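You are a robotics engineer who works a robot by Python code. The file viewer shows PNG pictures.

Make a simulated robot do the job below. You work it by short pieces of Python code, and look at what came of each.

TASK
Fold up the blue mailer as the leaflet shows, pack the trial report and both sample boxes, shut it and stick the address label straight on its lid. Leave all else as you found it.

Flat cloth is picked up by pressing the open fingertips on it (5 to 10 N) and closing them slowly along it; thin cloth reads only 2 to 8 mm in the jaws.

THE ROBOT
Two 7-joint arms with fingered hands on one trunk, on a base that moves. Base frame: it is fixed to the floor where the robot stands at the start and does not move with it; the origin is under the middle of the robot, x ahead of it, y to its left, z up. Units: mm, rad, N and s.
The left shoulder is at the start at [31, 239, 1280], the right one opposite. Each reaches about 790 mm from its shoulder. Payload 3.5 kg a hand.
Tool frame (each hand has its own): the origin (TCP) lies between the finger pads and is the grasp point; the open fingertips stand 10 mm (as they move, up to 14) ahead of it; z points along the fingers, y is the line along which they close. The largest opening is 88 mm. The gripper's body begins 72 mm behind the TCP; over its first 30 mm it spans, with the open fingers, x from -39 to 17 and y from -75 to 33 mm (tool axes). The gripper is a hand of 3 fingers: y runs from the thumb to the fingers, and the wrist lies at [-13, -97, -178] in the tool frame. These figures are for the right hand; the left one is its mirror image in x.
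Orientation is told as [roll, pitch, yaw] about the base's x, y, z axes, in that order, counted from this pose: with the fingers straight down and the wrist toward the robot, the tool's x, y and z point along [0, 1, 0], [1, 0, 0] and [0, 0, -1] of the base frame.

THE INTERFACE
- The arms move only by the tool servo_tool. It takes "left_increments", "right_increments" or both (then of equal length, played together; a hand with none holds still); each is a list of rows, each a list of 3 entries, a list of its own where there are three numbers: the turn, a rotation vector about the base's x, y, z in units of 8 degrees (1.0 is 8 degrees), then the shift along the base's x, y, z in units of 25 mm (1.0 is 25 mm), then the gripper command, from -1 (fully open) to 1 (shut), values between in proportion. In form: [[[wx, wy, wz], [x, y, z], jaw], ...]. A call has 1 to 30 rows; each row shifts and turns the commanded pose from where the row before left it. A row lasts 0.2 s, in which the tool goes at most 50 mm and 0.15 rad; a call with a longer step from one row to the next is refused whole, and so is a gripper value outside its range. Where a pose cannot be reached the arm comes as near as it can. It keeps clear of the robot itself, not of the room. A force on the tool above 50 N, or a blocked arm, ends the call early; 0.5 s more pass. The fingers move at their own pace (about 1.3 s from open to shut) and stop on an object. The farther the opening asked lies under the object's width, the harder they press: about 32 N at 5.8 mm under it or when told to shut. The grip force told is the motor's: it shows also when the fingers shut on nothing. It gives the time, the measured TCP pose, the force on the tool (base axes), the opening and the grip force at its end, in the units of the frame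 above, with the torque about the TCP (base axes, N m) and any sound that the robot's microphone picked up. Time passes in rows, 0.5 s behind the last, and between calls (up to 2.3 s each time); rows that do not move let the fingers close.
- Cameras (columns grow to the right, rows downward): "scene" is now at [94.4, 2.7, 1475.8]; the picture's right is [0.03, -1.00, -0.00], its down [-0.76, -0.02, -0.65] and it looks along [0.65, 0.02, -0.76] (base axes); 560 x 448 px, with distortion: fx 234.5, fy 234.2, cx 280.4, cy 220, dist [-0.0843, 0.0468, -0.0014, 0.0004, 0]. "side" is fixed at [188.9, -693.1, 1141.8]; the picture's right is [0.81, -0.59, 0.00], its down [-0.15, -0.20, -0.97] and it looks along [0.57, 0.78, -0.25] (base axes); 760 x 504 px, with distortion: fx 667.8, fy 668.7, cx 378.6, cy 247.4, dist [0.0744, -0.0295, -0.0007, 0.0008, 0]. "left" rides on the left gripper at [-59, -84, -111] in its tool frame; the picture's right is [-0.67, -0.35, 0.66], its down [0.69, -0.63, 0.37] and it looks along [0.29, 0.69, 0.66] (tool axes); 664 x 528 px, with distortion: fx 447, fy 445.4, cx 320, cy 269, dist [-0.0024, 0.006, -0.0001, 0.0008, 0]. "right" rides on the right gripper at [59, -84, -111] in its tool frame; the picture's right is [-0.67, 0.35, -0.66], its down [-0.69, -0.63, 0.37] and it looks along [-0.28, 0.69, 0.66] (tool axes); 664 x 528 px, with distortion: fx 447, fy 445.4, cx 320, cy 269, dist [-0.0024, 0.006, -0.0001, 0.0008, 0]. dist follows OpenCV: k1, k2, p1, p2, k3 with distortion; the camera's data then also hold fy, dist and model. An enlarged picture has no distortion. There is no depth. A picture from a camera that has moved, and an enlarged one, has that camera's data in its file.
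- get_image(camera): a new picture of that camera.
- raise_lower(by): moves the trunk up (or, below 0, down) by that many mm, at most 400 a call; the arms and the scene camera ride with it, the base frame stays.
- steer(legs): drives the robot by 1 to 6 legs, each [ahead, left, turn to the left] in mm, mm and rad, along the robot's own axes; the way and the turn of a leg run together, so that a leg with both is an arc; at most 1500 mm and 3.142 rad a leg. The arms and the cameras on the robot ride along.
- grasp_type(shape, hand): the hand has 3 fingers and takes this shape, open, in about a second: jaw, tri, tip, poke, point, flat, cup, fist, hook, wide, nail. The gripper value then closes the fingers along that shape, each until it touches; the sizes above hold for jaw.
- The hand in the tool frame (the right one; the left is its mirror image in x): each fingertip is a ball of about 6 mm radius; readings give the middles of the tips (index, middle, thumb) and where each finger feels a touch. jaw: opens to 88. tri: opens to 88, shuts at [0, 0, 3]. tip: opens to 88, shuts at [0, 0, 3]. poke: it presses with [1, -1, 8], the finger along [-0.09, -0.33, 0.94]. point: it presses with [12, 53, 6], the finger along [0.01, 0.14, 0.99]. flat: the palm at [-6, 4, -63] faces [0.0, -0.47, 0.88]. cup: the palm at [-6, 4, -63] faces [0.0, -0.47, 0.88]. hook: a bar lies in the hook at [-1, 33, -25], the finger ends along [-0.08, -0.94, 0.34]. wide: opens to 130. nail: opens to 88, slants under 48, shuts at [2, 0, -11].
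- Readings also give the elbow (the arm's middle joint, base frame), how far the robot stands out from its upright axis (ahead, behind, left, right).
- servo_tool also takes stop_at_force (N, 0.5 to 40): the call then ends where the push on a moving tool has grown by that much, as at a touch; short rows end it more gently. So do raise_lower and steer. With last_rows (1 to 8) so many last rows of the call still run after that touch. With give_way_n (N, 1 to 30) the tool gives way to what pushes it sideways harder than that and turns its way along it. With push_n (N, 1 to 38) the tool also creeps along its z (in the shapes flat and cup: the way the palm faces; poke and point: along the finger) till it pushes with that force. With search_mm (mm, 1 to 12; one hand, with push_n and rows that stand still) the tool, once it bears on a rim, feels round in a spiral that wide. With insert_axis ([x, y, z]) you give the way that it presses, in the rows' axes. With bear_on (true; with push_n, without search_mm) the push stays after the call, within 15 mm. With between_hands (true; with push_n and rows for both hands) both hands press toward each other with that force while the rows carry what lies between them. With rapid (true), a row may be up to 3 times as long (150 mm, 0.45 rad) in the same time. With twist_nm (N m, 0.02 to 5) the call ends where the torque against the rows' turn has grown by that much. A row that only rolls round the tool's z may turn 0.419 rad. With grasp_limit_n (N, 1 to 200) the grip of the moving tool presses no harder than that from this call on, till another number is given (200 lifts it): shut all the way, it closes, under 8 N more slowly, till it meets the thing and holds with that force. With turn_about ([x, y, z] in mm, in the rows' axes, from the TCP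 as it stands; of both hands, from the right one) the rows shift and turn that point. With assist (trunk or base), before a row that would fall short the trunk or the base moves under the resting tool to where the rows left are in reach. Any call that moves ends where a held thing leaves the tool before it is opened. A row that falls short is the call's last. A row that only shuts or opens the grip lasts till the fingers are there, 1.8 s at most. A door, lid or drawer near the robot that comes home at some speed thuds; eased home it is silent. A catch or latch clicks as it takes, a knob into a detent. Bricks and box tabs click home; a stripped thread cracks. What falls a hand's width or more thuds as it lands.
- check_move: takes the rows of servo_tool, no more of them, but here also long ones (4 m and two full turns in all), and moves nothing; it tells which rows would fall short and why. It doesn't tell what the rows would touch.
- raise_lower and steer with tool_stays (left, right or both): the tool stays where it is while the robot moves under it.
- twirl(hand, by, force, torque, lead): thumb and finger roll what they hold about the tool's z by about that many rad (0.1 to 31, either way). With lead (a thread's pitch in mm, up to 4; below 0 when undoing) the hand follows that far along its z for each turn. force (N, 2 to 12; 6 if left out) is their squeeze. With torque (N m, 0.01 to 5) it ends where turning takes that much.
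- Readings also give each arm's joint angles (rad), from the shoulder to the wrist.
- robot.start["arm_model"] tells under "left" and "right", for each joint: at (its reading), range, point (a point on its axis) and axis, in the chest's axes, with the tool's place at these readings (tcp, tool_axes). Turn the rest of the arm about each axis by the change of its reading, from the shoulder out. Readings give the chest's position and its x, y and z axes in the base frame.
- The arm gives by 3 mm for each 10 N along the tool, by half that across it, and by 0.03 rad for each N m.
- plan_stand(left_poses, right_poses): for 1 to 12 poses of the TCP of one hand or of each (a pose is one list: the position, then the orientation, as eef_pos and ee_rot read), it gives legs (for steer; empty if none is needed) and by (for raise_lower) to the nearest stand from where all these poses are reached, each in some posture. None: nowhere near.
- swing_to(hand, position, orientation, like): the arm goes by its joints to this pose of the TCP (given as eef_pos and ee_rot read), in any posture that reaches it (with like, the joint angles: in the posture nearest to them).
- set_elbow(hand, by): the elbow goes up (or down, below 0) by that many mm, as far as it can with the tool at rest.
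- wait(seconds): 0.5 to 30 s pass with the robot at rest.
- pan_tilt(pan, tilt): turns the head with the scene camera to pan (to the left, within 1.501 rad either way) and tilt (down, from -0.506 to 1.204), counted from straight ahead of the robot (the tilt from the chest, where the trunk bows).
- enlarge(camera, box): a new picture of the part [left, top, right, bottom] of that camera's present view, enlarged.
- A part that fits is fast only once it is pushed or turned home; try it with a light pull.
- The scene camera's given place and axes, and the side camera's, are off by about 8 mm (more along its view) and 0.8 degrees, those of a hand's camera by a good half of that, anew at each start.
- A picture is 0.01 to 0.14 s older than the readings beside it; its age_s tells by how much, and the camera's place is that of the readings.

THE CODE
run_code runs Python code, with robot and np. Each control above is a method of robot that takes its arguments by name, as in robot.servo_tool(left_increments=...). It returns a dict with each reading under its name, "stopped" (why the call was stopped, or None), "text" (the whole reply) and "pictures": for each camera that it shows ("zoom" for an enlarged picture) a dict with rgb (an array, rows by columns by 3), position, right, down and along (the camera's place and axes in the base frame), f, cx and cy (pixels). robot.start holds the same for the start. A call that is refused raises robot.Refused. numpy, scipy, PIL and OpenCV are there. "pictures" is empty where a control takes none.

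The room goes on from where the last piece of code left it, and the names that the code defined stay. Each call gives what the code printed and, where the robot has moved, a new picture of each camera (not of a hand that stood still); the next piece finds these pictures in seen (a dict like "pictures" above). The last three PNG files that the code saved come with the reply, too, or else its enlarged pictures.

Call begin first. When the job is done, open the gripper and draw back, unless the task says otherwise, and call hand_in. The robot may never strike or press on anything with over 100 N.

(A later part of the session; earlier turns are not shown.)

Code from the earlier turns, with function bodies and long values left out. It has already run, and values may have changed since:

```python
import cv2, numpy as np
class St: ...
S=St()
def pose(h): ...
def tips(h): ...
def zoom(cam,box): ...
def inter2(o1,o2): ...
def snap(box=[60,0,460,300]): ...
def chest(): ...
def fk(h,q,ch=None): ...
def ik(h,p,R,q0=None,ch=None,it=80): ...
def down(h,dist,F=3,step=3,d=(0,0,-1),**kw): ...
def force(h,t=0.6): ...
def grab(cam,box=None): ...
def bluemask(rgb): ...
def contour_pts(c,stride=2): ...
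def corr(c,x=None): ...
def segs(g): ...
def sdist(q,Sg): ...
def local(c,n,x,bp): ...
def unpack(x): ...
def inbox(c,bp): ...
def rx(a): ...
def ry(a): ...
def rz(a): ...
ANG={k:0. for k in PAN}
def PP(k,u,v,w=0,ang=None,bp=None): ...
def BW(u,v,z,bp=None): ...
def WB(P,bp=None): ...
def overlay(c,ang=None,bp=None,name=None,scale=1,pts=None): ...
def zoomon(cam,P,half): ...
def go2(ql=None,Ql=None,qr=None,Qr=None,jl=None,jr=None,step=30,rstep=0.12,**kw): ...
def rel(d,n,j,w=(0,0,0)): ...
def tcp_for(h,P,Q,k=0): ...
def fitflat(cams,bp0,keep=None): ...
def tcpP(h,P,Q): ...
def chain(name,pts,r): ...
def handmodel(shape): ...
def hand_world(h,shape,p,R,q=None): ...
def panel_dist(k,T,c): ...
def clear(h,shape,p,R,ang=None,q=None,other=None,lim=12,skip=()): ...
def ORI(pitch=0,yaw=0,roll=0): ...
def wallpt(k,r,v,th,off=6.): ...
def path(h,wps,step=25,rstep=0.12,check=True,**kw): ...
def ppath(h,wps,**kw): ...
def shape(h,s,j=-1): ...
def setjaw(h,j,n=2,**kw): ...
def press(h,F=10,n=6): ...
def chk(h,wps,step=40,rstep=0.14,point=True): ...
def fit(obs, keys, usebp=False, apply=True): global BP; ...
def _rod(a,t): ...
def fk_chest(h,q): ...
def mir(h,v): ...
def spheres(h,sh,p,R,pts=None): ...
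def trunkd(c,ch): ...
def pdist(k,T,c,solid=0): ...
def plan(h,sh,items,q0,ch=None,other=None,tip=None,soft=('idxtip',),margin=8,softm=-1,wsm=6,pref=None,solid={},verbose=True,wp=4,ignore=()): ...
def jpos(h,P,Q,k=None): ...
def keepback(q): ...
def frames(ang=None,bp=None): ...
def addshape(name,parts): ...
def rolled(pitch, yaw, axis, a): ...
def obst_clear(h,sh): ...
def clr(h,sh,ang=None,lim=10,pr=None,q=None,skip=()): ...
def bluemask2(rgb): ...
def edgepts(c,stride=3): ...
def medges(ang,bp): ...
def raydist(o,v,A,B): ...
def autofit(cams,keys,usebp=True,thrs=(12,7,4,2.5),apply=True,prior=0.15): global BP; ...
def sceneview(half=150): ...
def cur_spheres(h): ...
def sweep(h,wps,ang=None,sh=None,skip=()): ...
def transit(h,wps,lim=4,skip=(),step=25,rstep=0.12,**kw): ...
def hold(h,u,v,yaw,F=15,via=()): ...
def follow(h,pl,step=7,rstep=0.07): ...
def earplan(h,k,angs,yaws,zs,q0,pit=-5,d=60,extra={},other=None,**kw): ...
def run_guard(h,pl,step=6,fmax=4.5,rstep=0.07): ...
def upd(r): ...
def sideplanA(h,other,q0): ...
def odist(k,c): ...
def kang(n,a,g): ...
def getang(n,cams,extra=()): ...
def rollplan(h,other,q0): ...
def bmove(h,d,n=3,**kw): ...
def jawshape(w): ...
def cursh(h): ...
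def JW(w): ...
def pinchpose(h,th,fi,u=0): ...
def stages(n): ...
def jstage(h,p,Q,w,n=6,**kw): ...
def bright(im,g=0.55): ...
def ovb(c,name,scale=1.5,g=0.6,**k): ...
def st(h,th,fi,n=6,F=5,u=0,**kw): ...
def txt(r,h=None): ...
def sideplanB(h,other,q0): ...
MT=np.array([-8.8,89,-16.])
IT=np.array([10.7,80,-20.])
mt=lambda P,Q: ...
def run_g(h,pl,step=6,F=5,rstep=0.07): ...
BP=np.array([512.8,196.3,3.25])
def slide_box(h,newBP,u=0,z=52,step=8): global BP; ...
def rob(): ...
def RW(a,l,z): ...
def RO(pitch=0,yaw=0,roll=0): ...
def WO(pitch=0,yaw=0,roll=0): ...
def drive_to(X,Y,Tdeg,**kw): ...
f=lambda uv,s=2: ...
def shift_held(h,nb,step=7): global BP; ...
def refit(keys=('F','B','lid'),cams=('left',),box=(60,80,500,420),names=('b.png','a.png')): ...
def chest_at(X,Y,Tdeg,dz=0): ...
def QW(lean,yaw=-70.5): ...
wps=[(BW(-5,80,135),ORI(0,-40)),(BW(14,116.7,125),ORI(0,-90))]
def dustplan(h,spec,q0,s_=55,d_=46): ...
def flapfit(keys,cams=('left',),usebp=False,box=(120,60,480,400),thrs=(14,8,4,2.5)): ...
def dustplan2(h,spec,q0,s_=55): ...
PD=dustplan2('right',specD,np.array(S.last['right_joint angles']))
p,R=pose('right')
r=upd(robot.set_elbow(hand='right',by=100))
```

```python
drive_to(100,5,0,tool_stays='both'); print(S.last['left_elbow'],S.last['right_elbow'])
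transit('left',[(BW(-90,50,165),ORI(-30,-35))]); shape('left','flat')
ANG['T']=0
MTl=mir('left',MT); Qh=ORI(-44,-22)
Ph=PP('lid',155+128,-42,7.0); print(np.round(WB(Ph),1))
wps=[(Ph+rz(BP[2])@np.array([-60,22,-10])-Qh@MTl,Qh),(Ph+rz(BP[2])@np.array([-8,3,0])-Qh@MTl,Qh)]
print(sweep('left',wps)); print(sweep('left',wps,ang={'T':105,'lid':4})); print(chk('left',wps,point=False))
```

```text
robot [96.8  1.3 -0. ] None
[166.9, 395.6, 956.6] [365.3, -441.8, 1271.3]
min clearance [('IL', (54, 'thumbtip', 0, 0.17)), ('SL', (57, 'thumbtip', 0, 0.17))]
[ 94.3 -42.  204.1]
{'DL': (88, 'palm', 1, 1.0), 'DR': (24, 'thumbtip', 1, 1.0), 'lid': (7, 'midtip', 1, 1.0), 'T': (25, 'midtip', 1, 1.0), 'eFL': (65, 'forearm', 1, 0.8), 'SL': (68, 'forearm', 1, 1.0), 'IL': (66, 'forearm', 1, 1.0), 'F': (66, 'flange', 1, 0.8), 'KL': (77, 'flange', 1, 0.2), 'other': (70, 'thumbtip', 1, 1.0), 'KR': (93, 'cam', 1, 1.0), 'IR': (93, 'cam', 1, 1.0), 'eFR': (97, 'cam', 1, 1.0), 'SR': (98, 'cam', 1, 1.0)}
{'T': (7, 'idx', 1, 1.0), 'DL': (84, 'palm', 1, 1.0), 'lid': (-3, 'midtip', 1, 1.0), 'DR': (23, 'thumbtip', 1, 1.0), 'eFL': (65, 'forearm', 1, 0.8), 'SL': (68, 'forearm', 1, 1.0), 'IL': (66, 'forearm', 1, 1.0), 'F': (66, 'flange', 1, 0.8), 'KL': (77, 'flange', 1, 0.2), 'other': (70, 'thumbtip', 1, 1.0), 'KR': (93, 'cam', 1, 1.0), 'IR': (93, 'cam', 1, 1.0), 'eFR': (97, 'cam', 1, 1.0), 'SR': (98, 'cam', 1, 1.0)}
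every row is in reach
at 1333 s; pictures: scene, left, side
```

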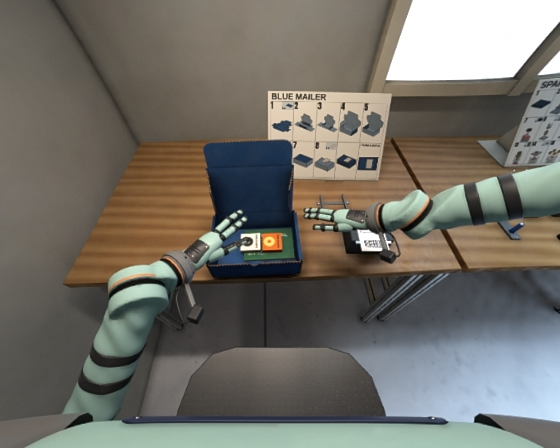

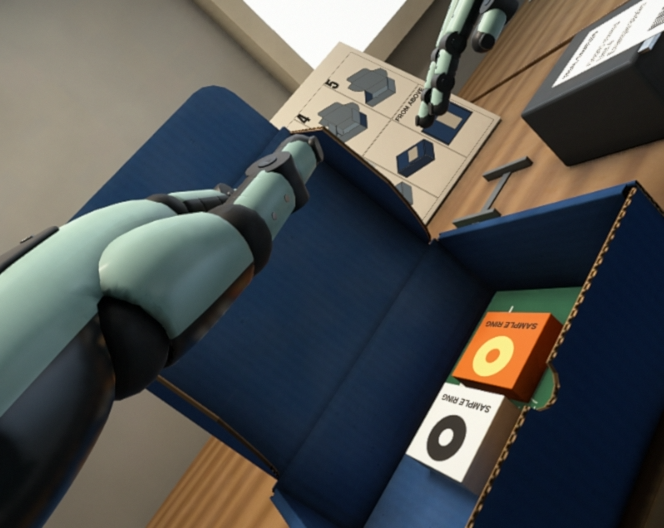

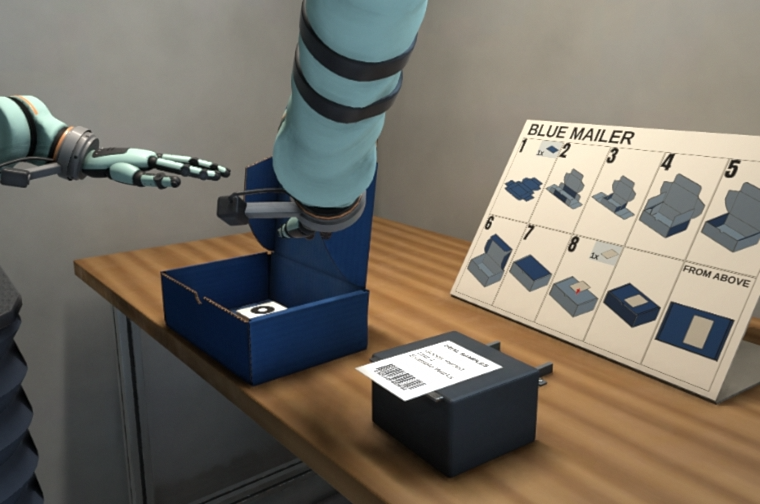

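```python
wps=[(Ph+rz(BP[2])@np.array([-60,22,-10])-Qh@MTl,Qh),(Ph+rz(BP[2])@np.array([-20,-4,0])-Qh@MTl,Qh)]
transit('left',wps,step=15)
spec=[(0,0,-135,16,0),(0,0,-80,16,0),(4,8,-80,7,0),(30,9.5,-80,7,0),(55,9.5,-80,7,6),(78,9.5,-80,7,20),(100,9.5,-80,7,36)]
items=[(PP('T',311+52,v,-o,{'T':t,'lid':l}),{'T':t,'lid':l}) for t,l,v,o,ro in spec]
prefs=[rolled(-16,88,(0,-1,0),ro) for *_,ro in spec]
q0,e,_=ik('right',items[0][0]-prefs[0]@IT,prefs[0],np.array(S.last['right_joint angles']))
PT=plan('right','flat',items,q0,solid={'T':1},other=cur_spheres('left'),tip=IT,pref=prefs,soft=('idxtip',),softm=-1,wp=12,wsm=2,margin=3)[0]
print([np.round(WB(i[0])).tolist() for i in items]); print([np.round(WB(p+R@MT)).tolist() for p,R,_ in PT])
p,R=pose('right'); via=[(p+[10,-15,110],PT[0][1]),PT[0][:2]]
print(sweep('right',via)); print(chk('right',via+[w[:2] for w in PT[1:]],point=False))
```

```text
min clearance [('lid', (19, 'midtip', 1, 1.0)), ('DR', (24, 'thumbtip', 1, 1.0))]
0 [ -0. -16.  88.] err 0.0 [ 1.7  0.7 -2.1  0.7 -0.3  1.5  1. ] {}
1 [  0. -16.  88.] err 0.0 [ 1.7  0.6 -2.   0.7 -0.3  1.3  1.1] {}
2 [  4. -15.  93.] err 0.1 [ 1.8  0.6 -2.1  0.9 -0.3  1.4  1.1] {'idx/T': 1, 'idxtip/T': 0}
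3 [  1. -16.  89.] err 0.0 [ 1.8  0.8 -2.1  1.3 -0.2  1.   1.2] {'idx/T': 3, 'idxtip/T': 0}
4 [ -6. -16.  90.] err 0.0 [ 1.8  0.9 -2.1  1.5 -0.1  0.8  1.1] {'idx/T': 4, 'idxtip/T': 0}
5 [-20. -16.  94.] err 0.0 [ 1.7  1.  -2.   1.6 -0.   0.5  0.9] {'idx/T': 5, 'idxtip/T': 0}
6 [-37. -14.  98.] err 0.0 [ 1.5  1.  -1.8  1.8  0.1  0.2  0.6] {'idxtip/T': 0}
[[124.0, -135.0, 282.0], [124.0, -80.0, 282.0], [82.0, -80.0, 284.0], [54.0, -80.0, 279.0], [36.0, -80.0, 265.0], [26.0, -80.0, 246.0], [25.0, -80.0, 226.0]]
[[144.0, -126.0, 280.0], [144.0, -71.0, 280.0], [101.0, -69.0, 282.0], [73.0, -71.0, 277.0], [56.0, -71.0, 265.0], [46.0, -71.0, 251.0], [42.0, -71.0, 236.0]]
{'lid': (41, 'midtip', 1, 0.79), 'eFR': (98, 'idxtip', 0, 0.1), 'eBR': (96, 'midtip', 0, 0.1), 'SR': (91, 'midtip', 0, 0.1), 'KR': (91, 'midtip', 0, 0.1), 'IR': (92, 'midtip', 0, 0.1), 'DR': (37, 'midtip', 1, 1.0), 'other': (54, 'midtip', 0, 0.3), 'T': (16, 'midtip', 1, 0.79)}
every row is in reach
at 1337 s; pictures: scene, left, side
```

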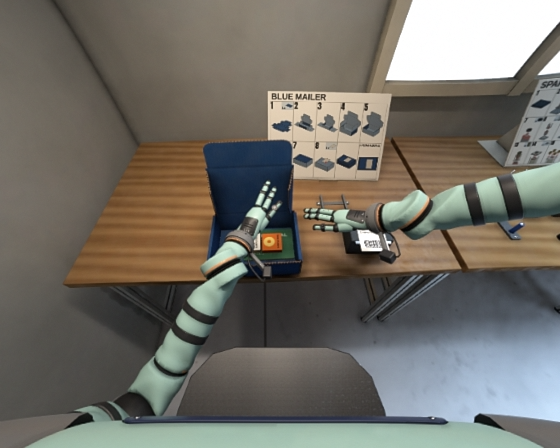

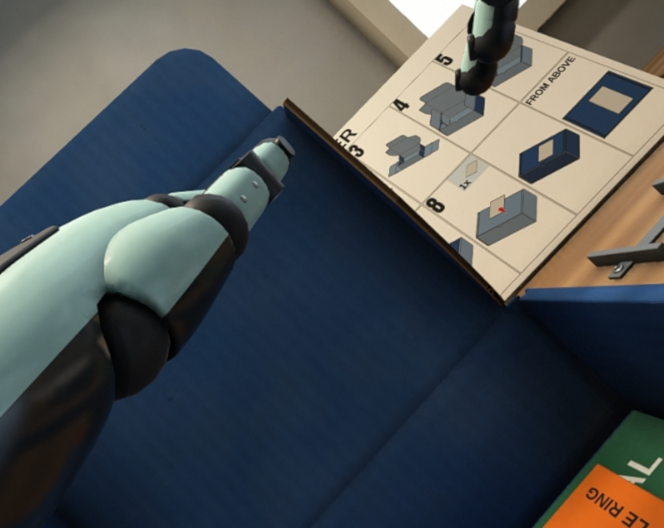

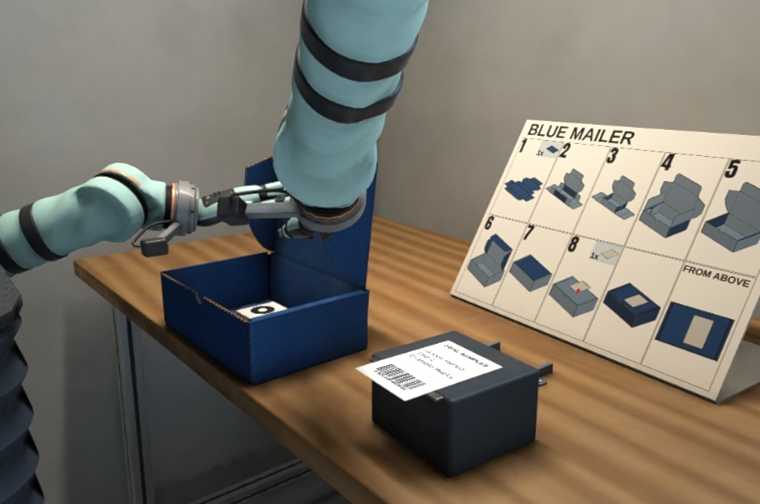

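```python
path('right',via,step=20)
ok=run_g('right',PT[1:5],step=6,F=5); print(S.last['left_force'],S.last.get('left_touch'))
ANG.update(T=55,lid=9.5); cs=flapfit(['T','lid','B'],cams=('left',),usebp=True); print(np.round(WB(tips('right')),1),S.last.get('right_touch'))
```

```text
F [ 1.2  0.3 -0.4]  F [ 0.8 -0.3  0. ]  F [4.3 0.  0.6]  F [ 3.1 -0.3  3.8]
[-4.3, -1.7, -2.5] [None, [13.3, 94.9, -14.8], None]
autofit {'T': (47.9, 0.5), 'lid': (8.0, 0.5), 'B': (87.6, 0.4)} [567.57  72.9    0.88] [(353, 654), (323, 480), (332, 728)] rms 0.83
[[  30.5  -78.1  271.2]
 [  50.6  -69.8  268.1]
 [   6.4 -116.1  274.8]] [[13.8, 83.4, -20.6], None, None]
at 1348 s; pictures: scene, right, side, b.png, a.png, c.png
```

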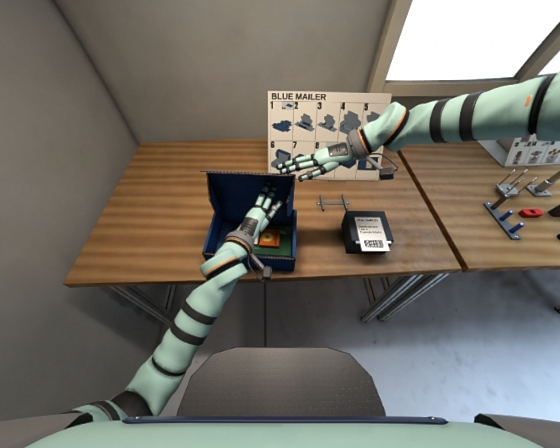

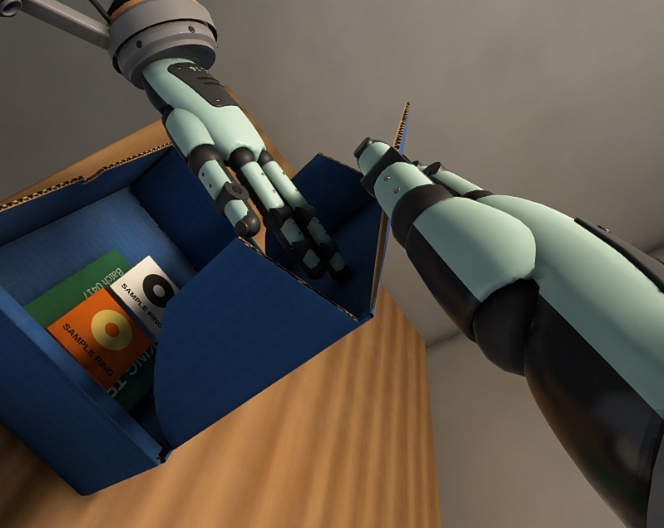

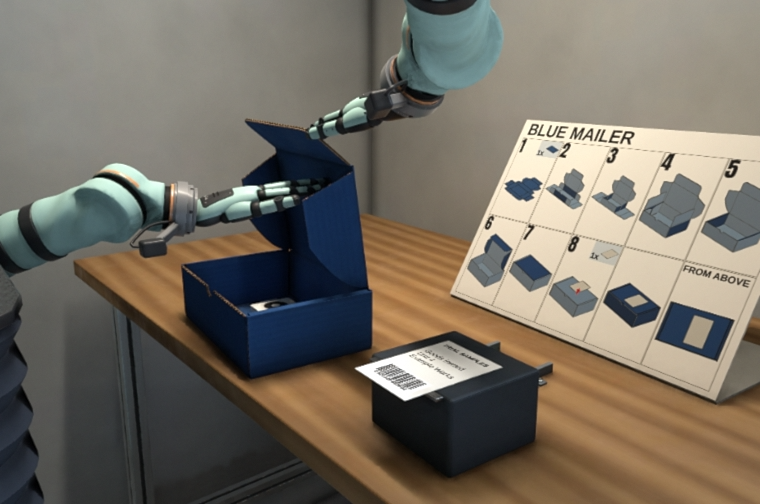

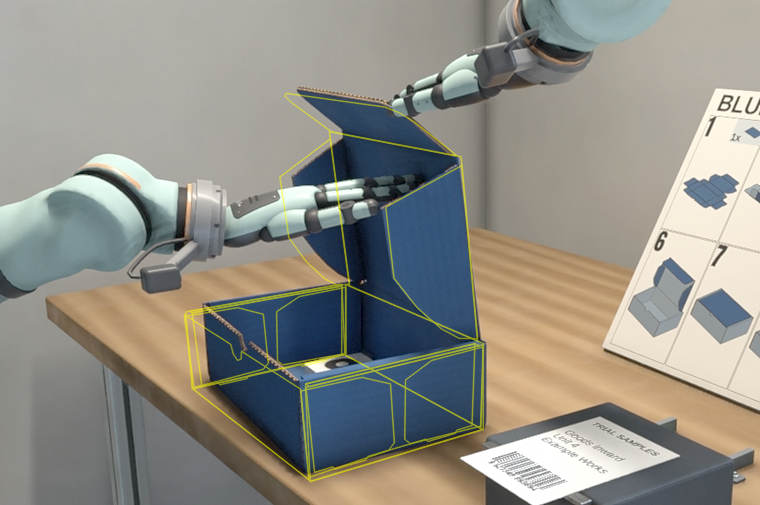

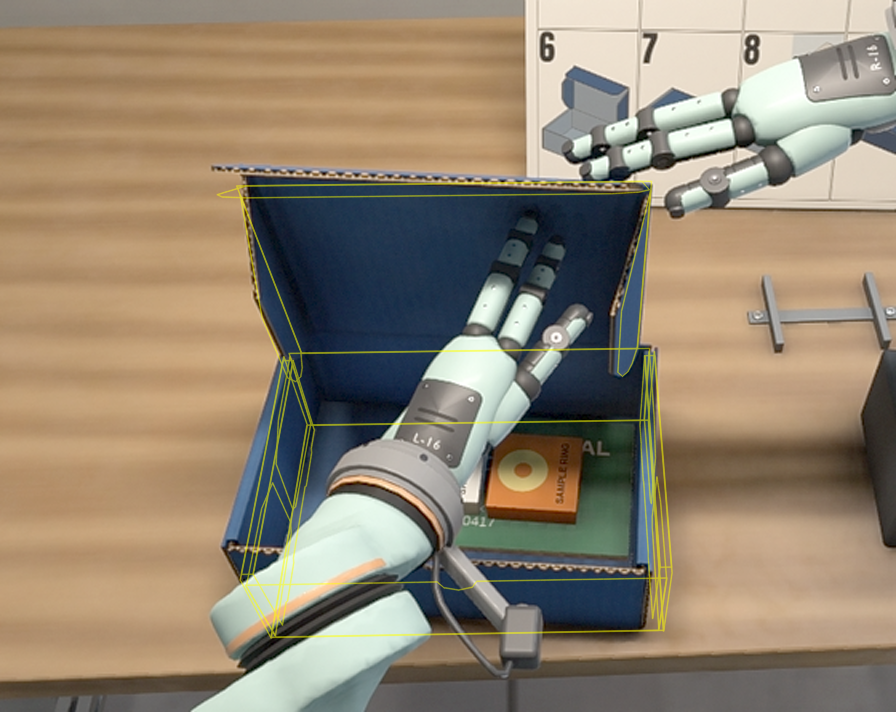

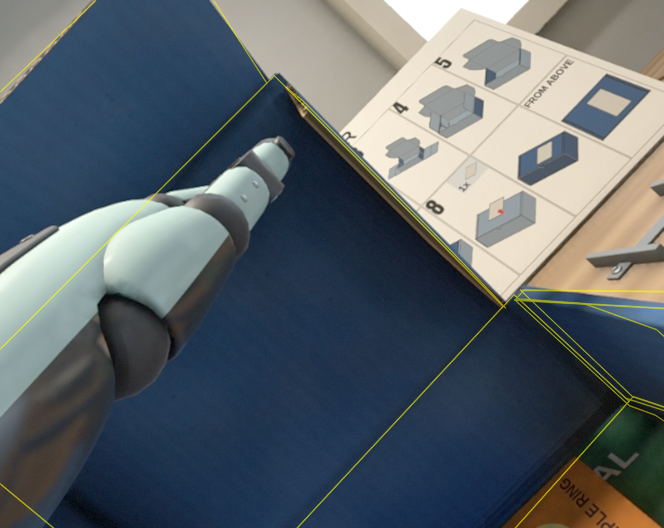

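```python
BP=np.array([575,80,-4.5]); cs.append(grab('right'))
autofit(cs,['T','lid','B'],usebp=True,thrs=(16,12,8,4,2.5)); ovb(cs[0],'b.png',1); ovb(cs[1],'a.png',1.6); ovb(cs[3],'c.png',1)
def inpanel(k,P):
    R,t=frames()[k]; return (np.array(P)-t)@R
print('R tips in T',np.round(inpanel('T',tips('right'))-[311,0,0],1)); print('L tips in lid',np.round(inpanel('lid',tips('left'))-[155,0,0],1))
```

```text
autofit {'T': (44.9, 0.4), 'lid': (8.5, 0.4), 'B': (88.9, 0.2)} [580.13  78.93  -4.66] [(437, 654), (359, 480), (331, 728), (515, 615)] rms 0.7
R tips in T [[  52.8  -81.9   -9.7]
 [  35.7  -71.6  -19. ]
 [  71.  -122.    -0.1]]
L tips in lid [[126.6 -60.9  18.9]
 [129.3 -46.5   5. ]
 [125.2 -76.8  61.7]]
at 1348 s; pictures: b.png, a.png, c.png
```

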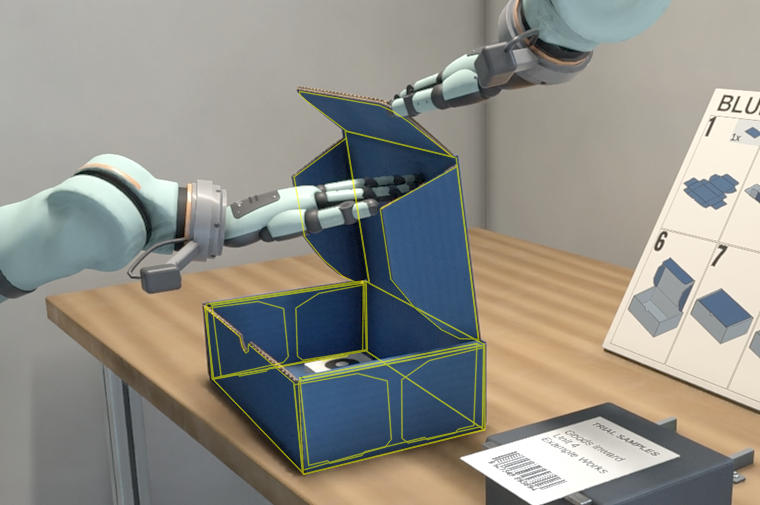

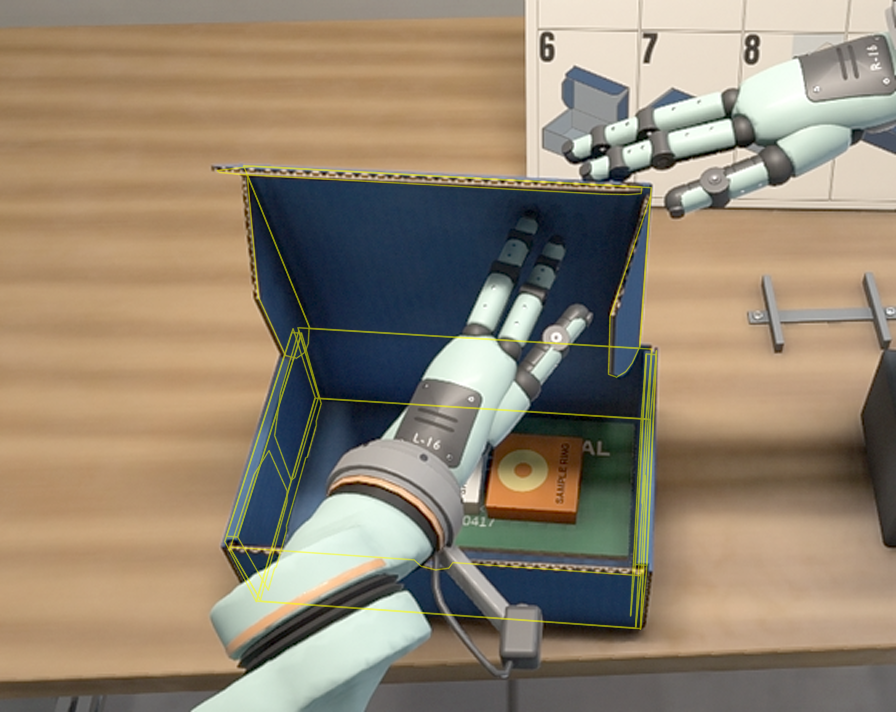

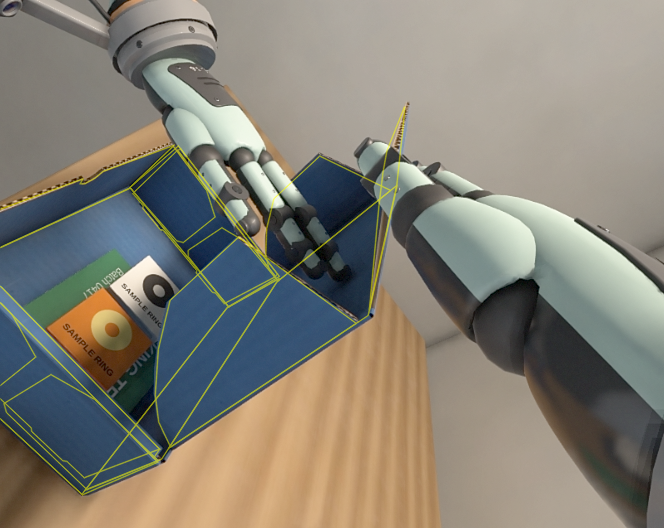

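```python
def tuckplan(spec):
    items=[(PP('T',311+d,v,-o,{'T':t,'lid':l}),{'T':t,'lid':l}) for t,l,d,v,o,ro in spec]
    prefs=[rolled(-16,94,(0,-1,0),ro) for *_,ro in spec]
    return plan('right','flat',items,np.array(S.last['right_joint angles']),solid={'T':1},other=cur_spheres('left'),tip=IT,pref=prefs,soft=('idxtip',),softm=-1,wp=12,wsm=2,margin=3)[0]
PT=tuckplan([(60,9,52,-78,8,10),(78,9,52,-76,8,22)])
ok=run_g('right',PT,step=5,F=5); print(S.last['left_force'],S.last.get('left_touch'))
ANG.update(T=75); cs=flapfit(['T','lid','B'],cams=('right',),usebp=True); print(np.round(inpanel('T',tips('right'))-[311,0,0],1),S.last.get('right_touch'))
```

```text
0 [-10. -15.  97.] err 0.0 [ 1.8  0.9 -2.   1.6 -0.1  0.6  1.2] {}
1 [-22. -13. 100.] err 0.0 [ 1.7  1.  -1.9  1.7 -0.2  0.3  1.1] {}
  F [ 2.3 -2.1  4.7]  F [ 0.8 -2.   4.6]
[-2.5, 1.2, 0.0] [None, [12.9, 96.4, -16.5], None]
autofit {'T': (74.9, 0.4), 'lid': (8.6, 0.4), 'B': (89.1, 0.3)} [580.67  78.58  -4.57] [(428, 640), (445, 564), (608, 751)] rms 0.75
[[  51.1  -75.1   -7.4]
 [  34.5  -63.9  -14. ]
 [  75.4 -112.8   -4.9]] [[10.5, 80.3, -17.6], None, None]
at 1350 s; pictures: scene, right, side, b.png, a.png, c.png
```

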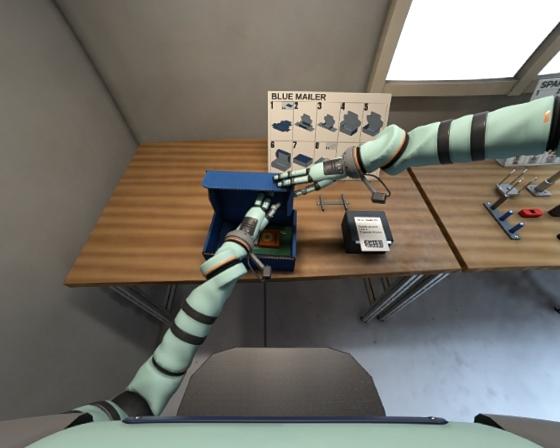

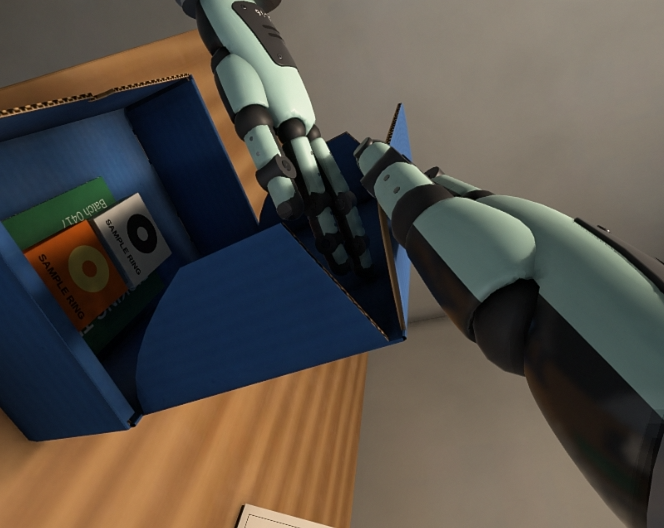

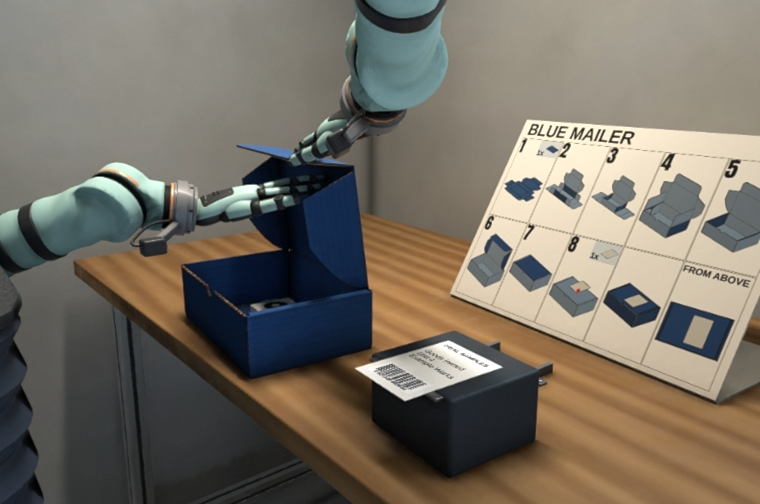

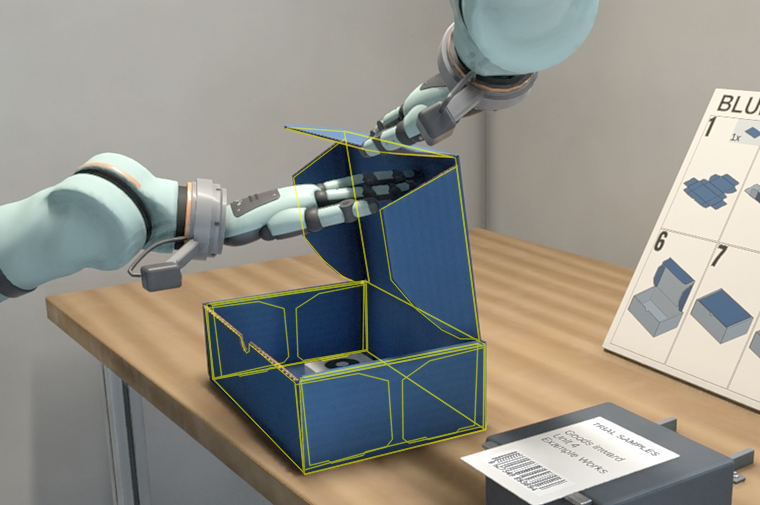

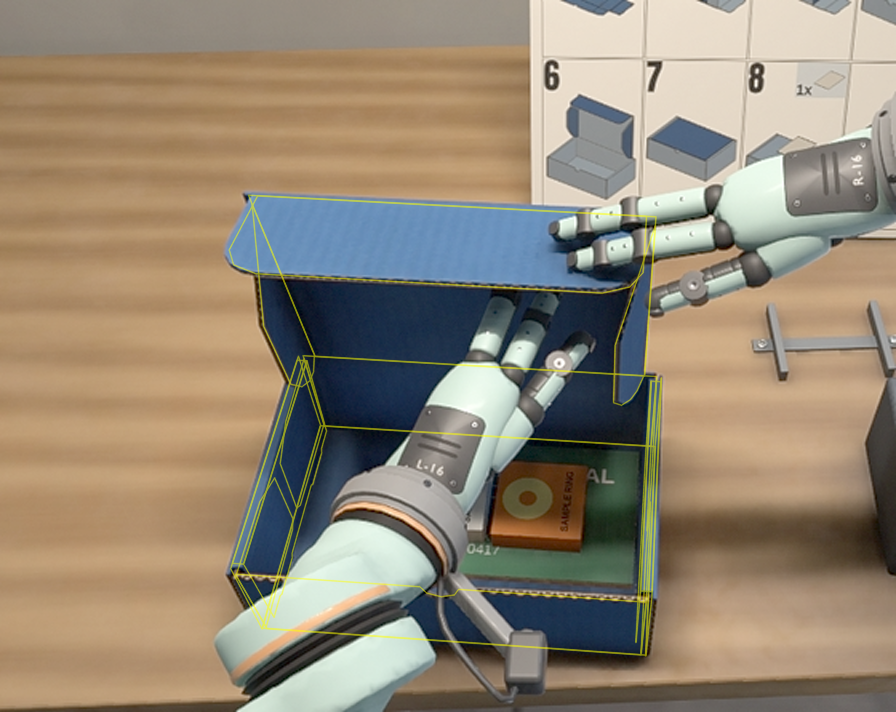

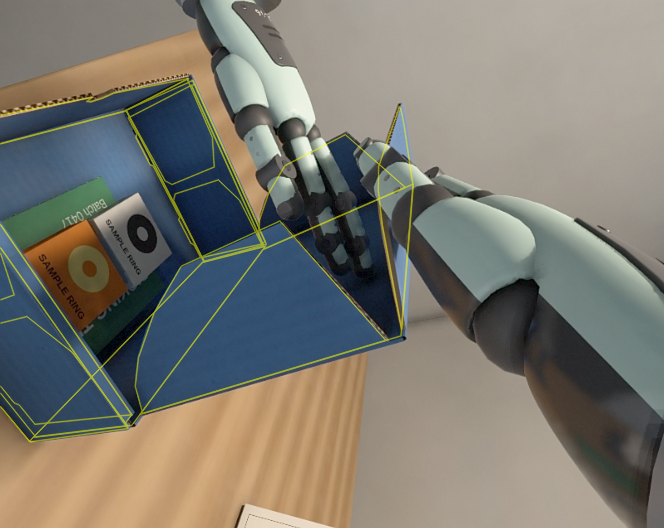

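```python
import inspect
cs=flapfit(['T','lid','B'],cams=('right',),usebp=True); print(ANG,BP); print(S.last['text'][:3000])
```

```text
autofit {'T': (74.7, 0.4), 'lid': (8.8, 0.4), 'B': (89.1, 0.3)} [580.88  78.5   -4.47] [(430, 636), (450, 562), (573, 722)] rms 0.75
{'floor': 0.0, 'F': 87.69857726451606, 'B': 89.07866948407349, 'lid': 8.783822429898597, 'T': 74.6748188633602, 'eFL': 90, 'eBL': 90, 'SL': 90, 'KL': 90, 'IL': 90, 'DL': 102.92101005955458, 'eFR': 90, 'eBR': 90, 'SR': 90, 'KR': 90, 'IR': 90, 'DR': 105.39085488372308, 'tilt': 0.0} [580.88  78.5   -4.47]
clock: 1350.4
left_eef_pos: [583.2, 38.6, 932.4]
left_ee_rot: [0.001, -0.775, -0.329]
left_force: [-2.5, 1.2, 0.0]
left_moment: [-0.1, -0.23, 0.07]
left_grip_width: 0.0
left_finger_force: 0.0
left_shape: flat
left_fingertips: [[-9.6, 80.4, -19.3], [9.7, 90.3, -19.0], [-34.5, 48.4, -39.4]]
left_touch: [-, [12.9, 96.4, -16.5], -]
left_joint angles: [0.087, 0.086, -0.476, 1.972, -0.159, -0.653, 0.555]
left_elbow: [161.6, 254.4, 914.4]
right_eef_pos: [607.7, -70.4, 1010.9]
right_ee_rot: [-0.381, -0.23, 1.654]
right_force: [0.8, -2.0, 4.6]
right_moment: [0.37, 0.12, -0.07]
right_grip_width: 80.4
right_finger_force: 0.1
right_shape: flat
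right_fingertips: [[9.2, 80.7, -21.0], [-9.2, 89.7, -16.3], [34.2, 48.5, -39.9]]
right_touch: [[10.5, 80.3, -17.6], -, -]
right_joint angles: [1.754, 1.0, -1.955, 1.742, -0.15, 0.319, 1.129]
right_elbow: [396.3, -387.9, 1306.7]
right joints allow a turn about the tool's z of: [2.269, -4.363]
trunk travel left (down, up): [-294.0, 161.0]
robot x, y, heading: [96.9, 1.3, -0.004]
stands out: [543.0, 254.0, 316.0, 468.0]
chest position: [90.8, 2.1, 1218.2]
chest axes: [[0.9974, -0.0088, -0.0713], [0.0089, 1.0, 0.0008], [0.0713, -0.0014, 0.9975]]
head pan, tilt: [0.0, 0.852]
stops so far: 2, the hardest at 51 N
at 1350 s; pictures: b.png, a.png, c.png
```

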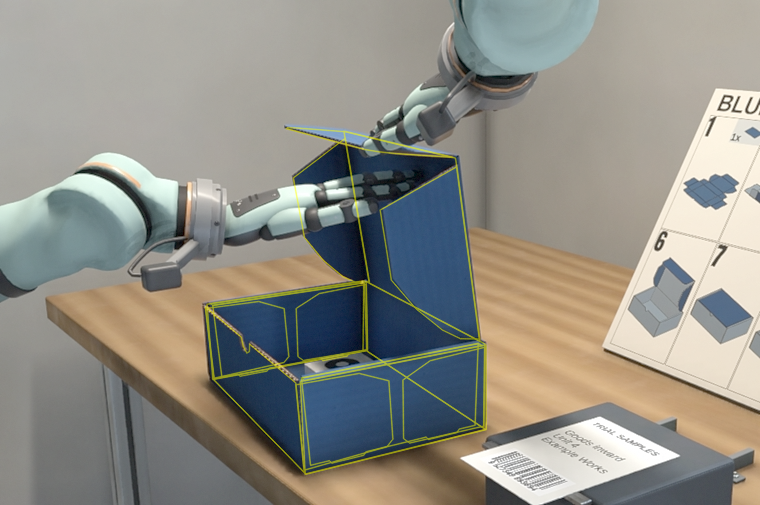

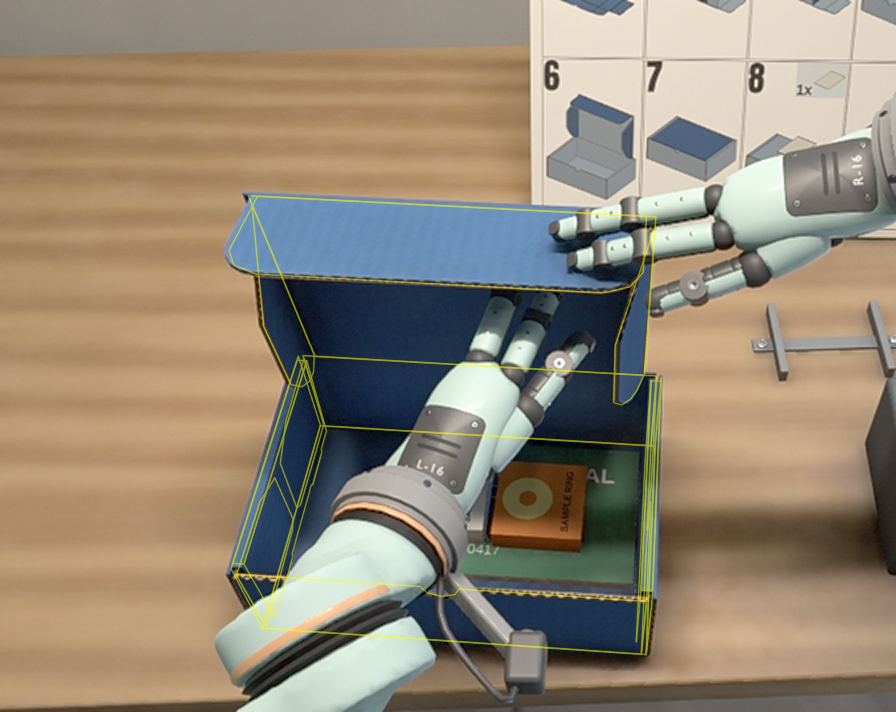

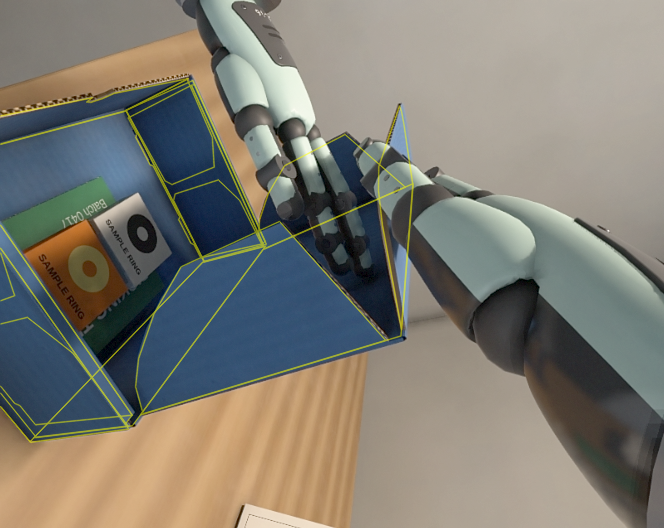

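```python
PT=tuckplan([(83,9,52,-76,8,26),(91,9,52,-76,8,30)]); run_g('right',PT,step=5,F=5)
cs=flapfit(['T','lid','B'],cams=('right',),usebp=True); print(S.last['left_force'],S.last['right_force'],S.last['left_touch'],S.last['right_touch'])
```

```text
0 [-27. -13. 101.] err 0.0 [ 1.7  1.  -1.9  1.8 -0.2  0.2  1.1] {}
1 [-31. -12. 102.] err 0.0 [ 1.7  1.  -1.9  1.8 -0.2  0.2  1.1] {}
  F [ 1.7 -0.4  2.9]  F [0.1 1.3 3.5]
autofit {'T': (85.6, 0.5), 'lid': (9.0, 0.4), 'B': (88.8, 0.3)} [580.98  78.83  -4.49] [(415, 618), (402, 512), (601, 769)] rms 0.75
[-2.1, -0.9, 0.9] [0.1, 1.3, 3.5] [None, [12.1, 94.0, -13.6], None] [[12.0, 81.2, -18.6], None, None]
at 1352 s; pictures: scene, right, left, side, b.png, a.png, c.png
```

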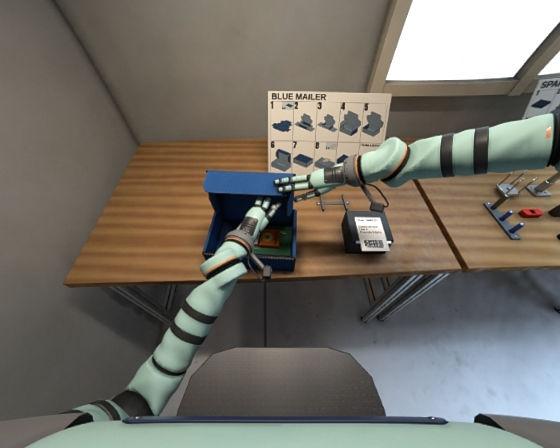

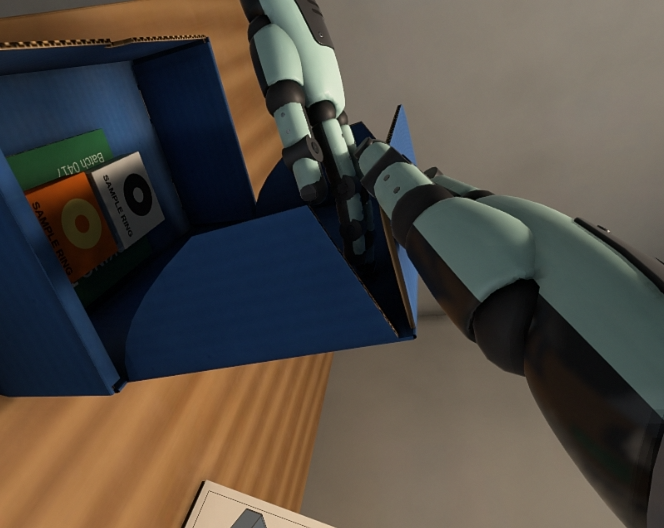

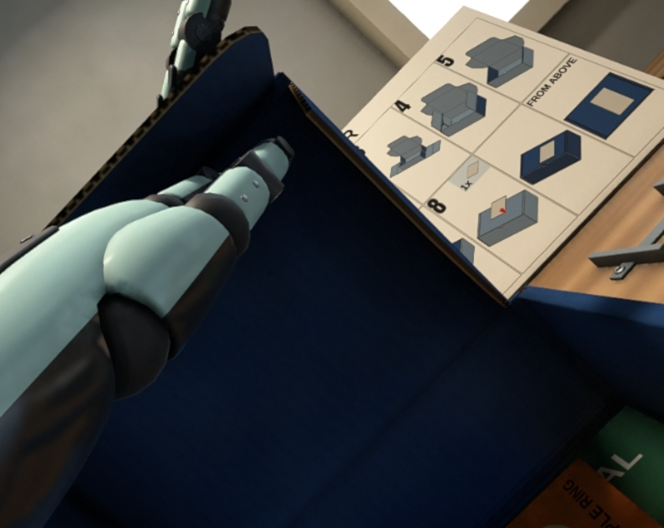

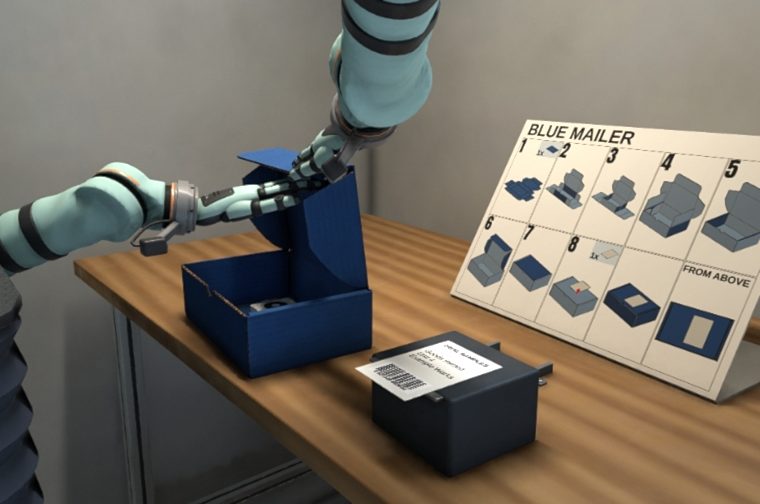

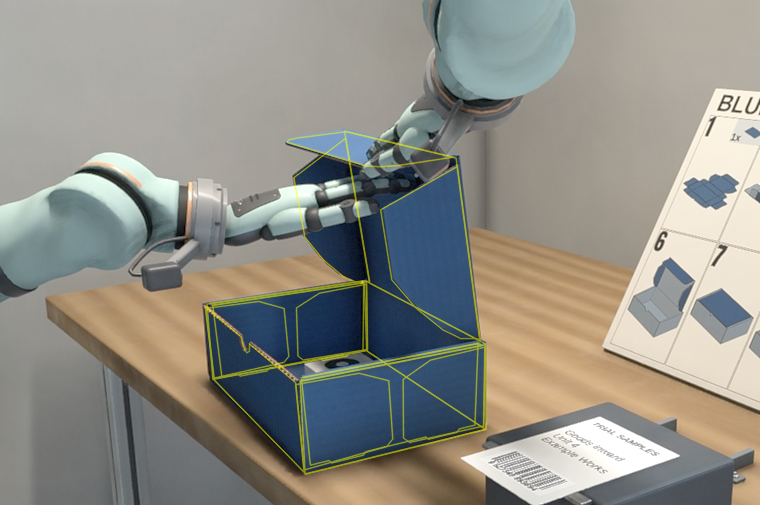

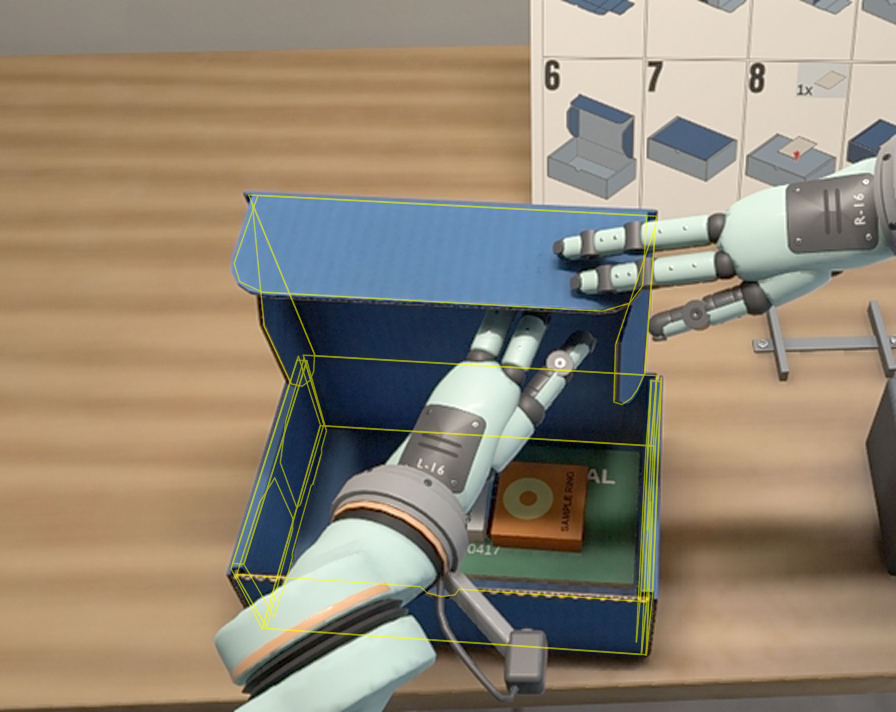

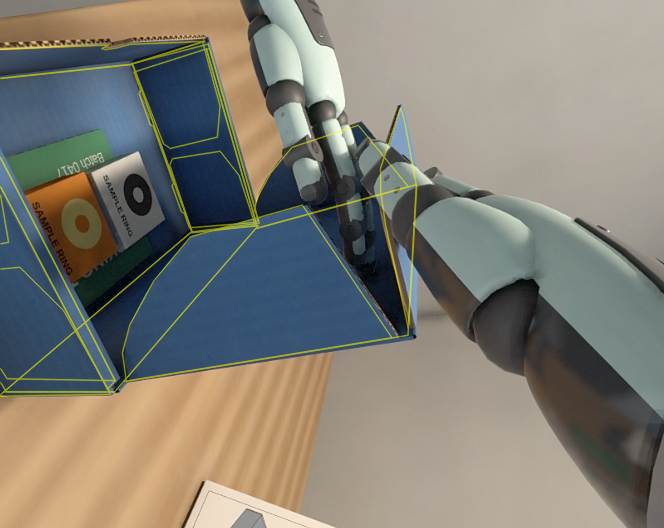

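```python
PT=tuckplan([(97,9,52,-76,8,34),(103,9,52,-76,8,38)]); run_g('right',PT,step=4,F=5)
cs=flapfit(['T','lid','B'],cams=('right',),usebp=True); print(S.last['left_force'],S.last['right_force'],S.last['left_touch'],S.last['right_touch'])
```

```text
0 [-35. -11. 102.] err 0.0 [ 1.6  1.  -1.9  1.8 -0.2  0.1  1. ] {}
1 [-38. -10. 103.] err 0.0 [ 1.6  1.  -1.8  1.8 -0.2  0.   1. ] {'midtip/T': 5}
  F [0.4 0.7 4. ]  F [-1.   0.8  2.9]
autofit {'T': (98.8, 0.6), 'lid': (8.7, 0.4), 'B': (88.6, 0.3)} [581.03  78.74  -4.45] [(391, 588), (381, 479), (583, 783)] rms 0.77
Traceback (most recent call last):
  File "code187", line 2, in <module>
    cs=flapfit(['T','lid','B'],cams=('right',),usebp=True); print(S.last['left_force'],S.last['right_force'],S.last['left_touch'],S.last['right_touch'])
                                                                                                             ~~~~~~^^^^^^^^^^^^^^
KeyError: 'left_touch'
at 1354 s; pictures: scene, right, side, b.png, a.png, c.png
```

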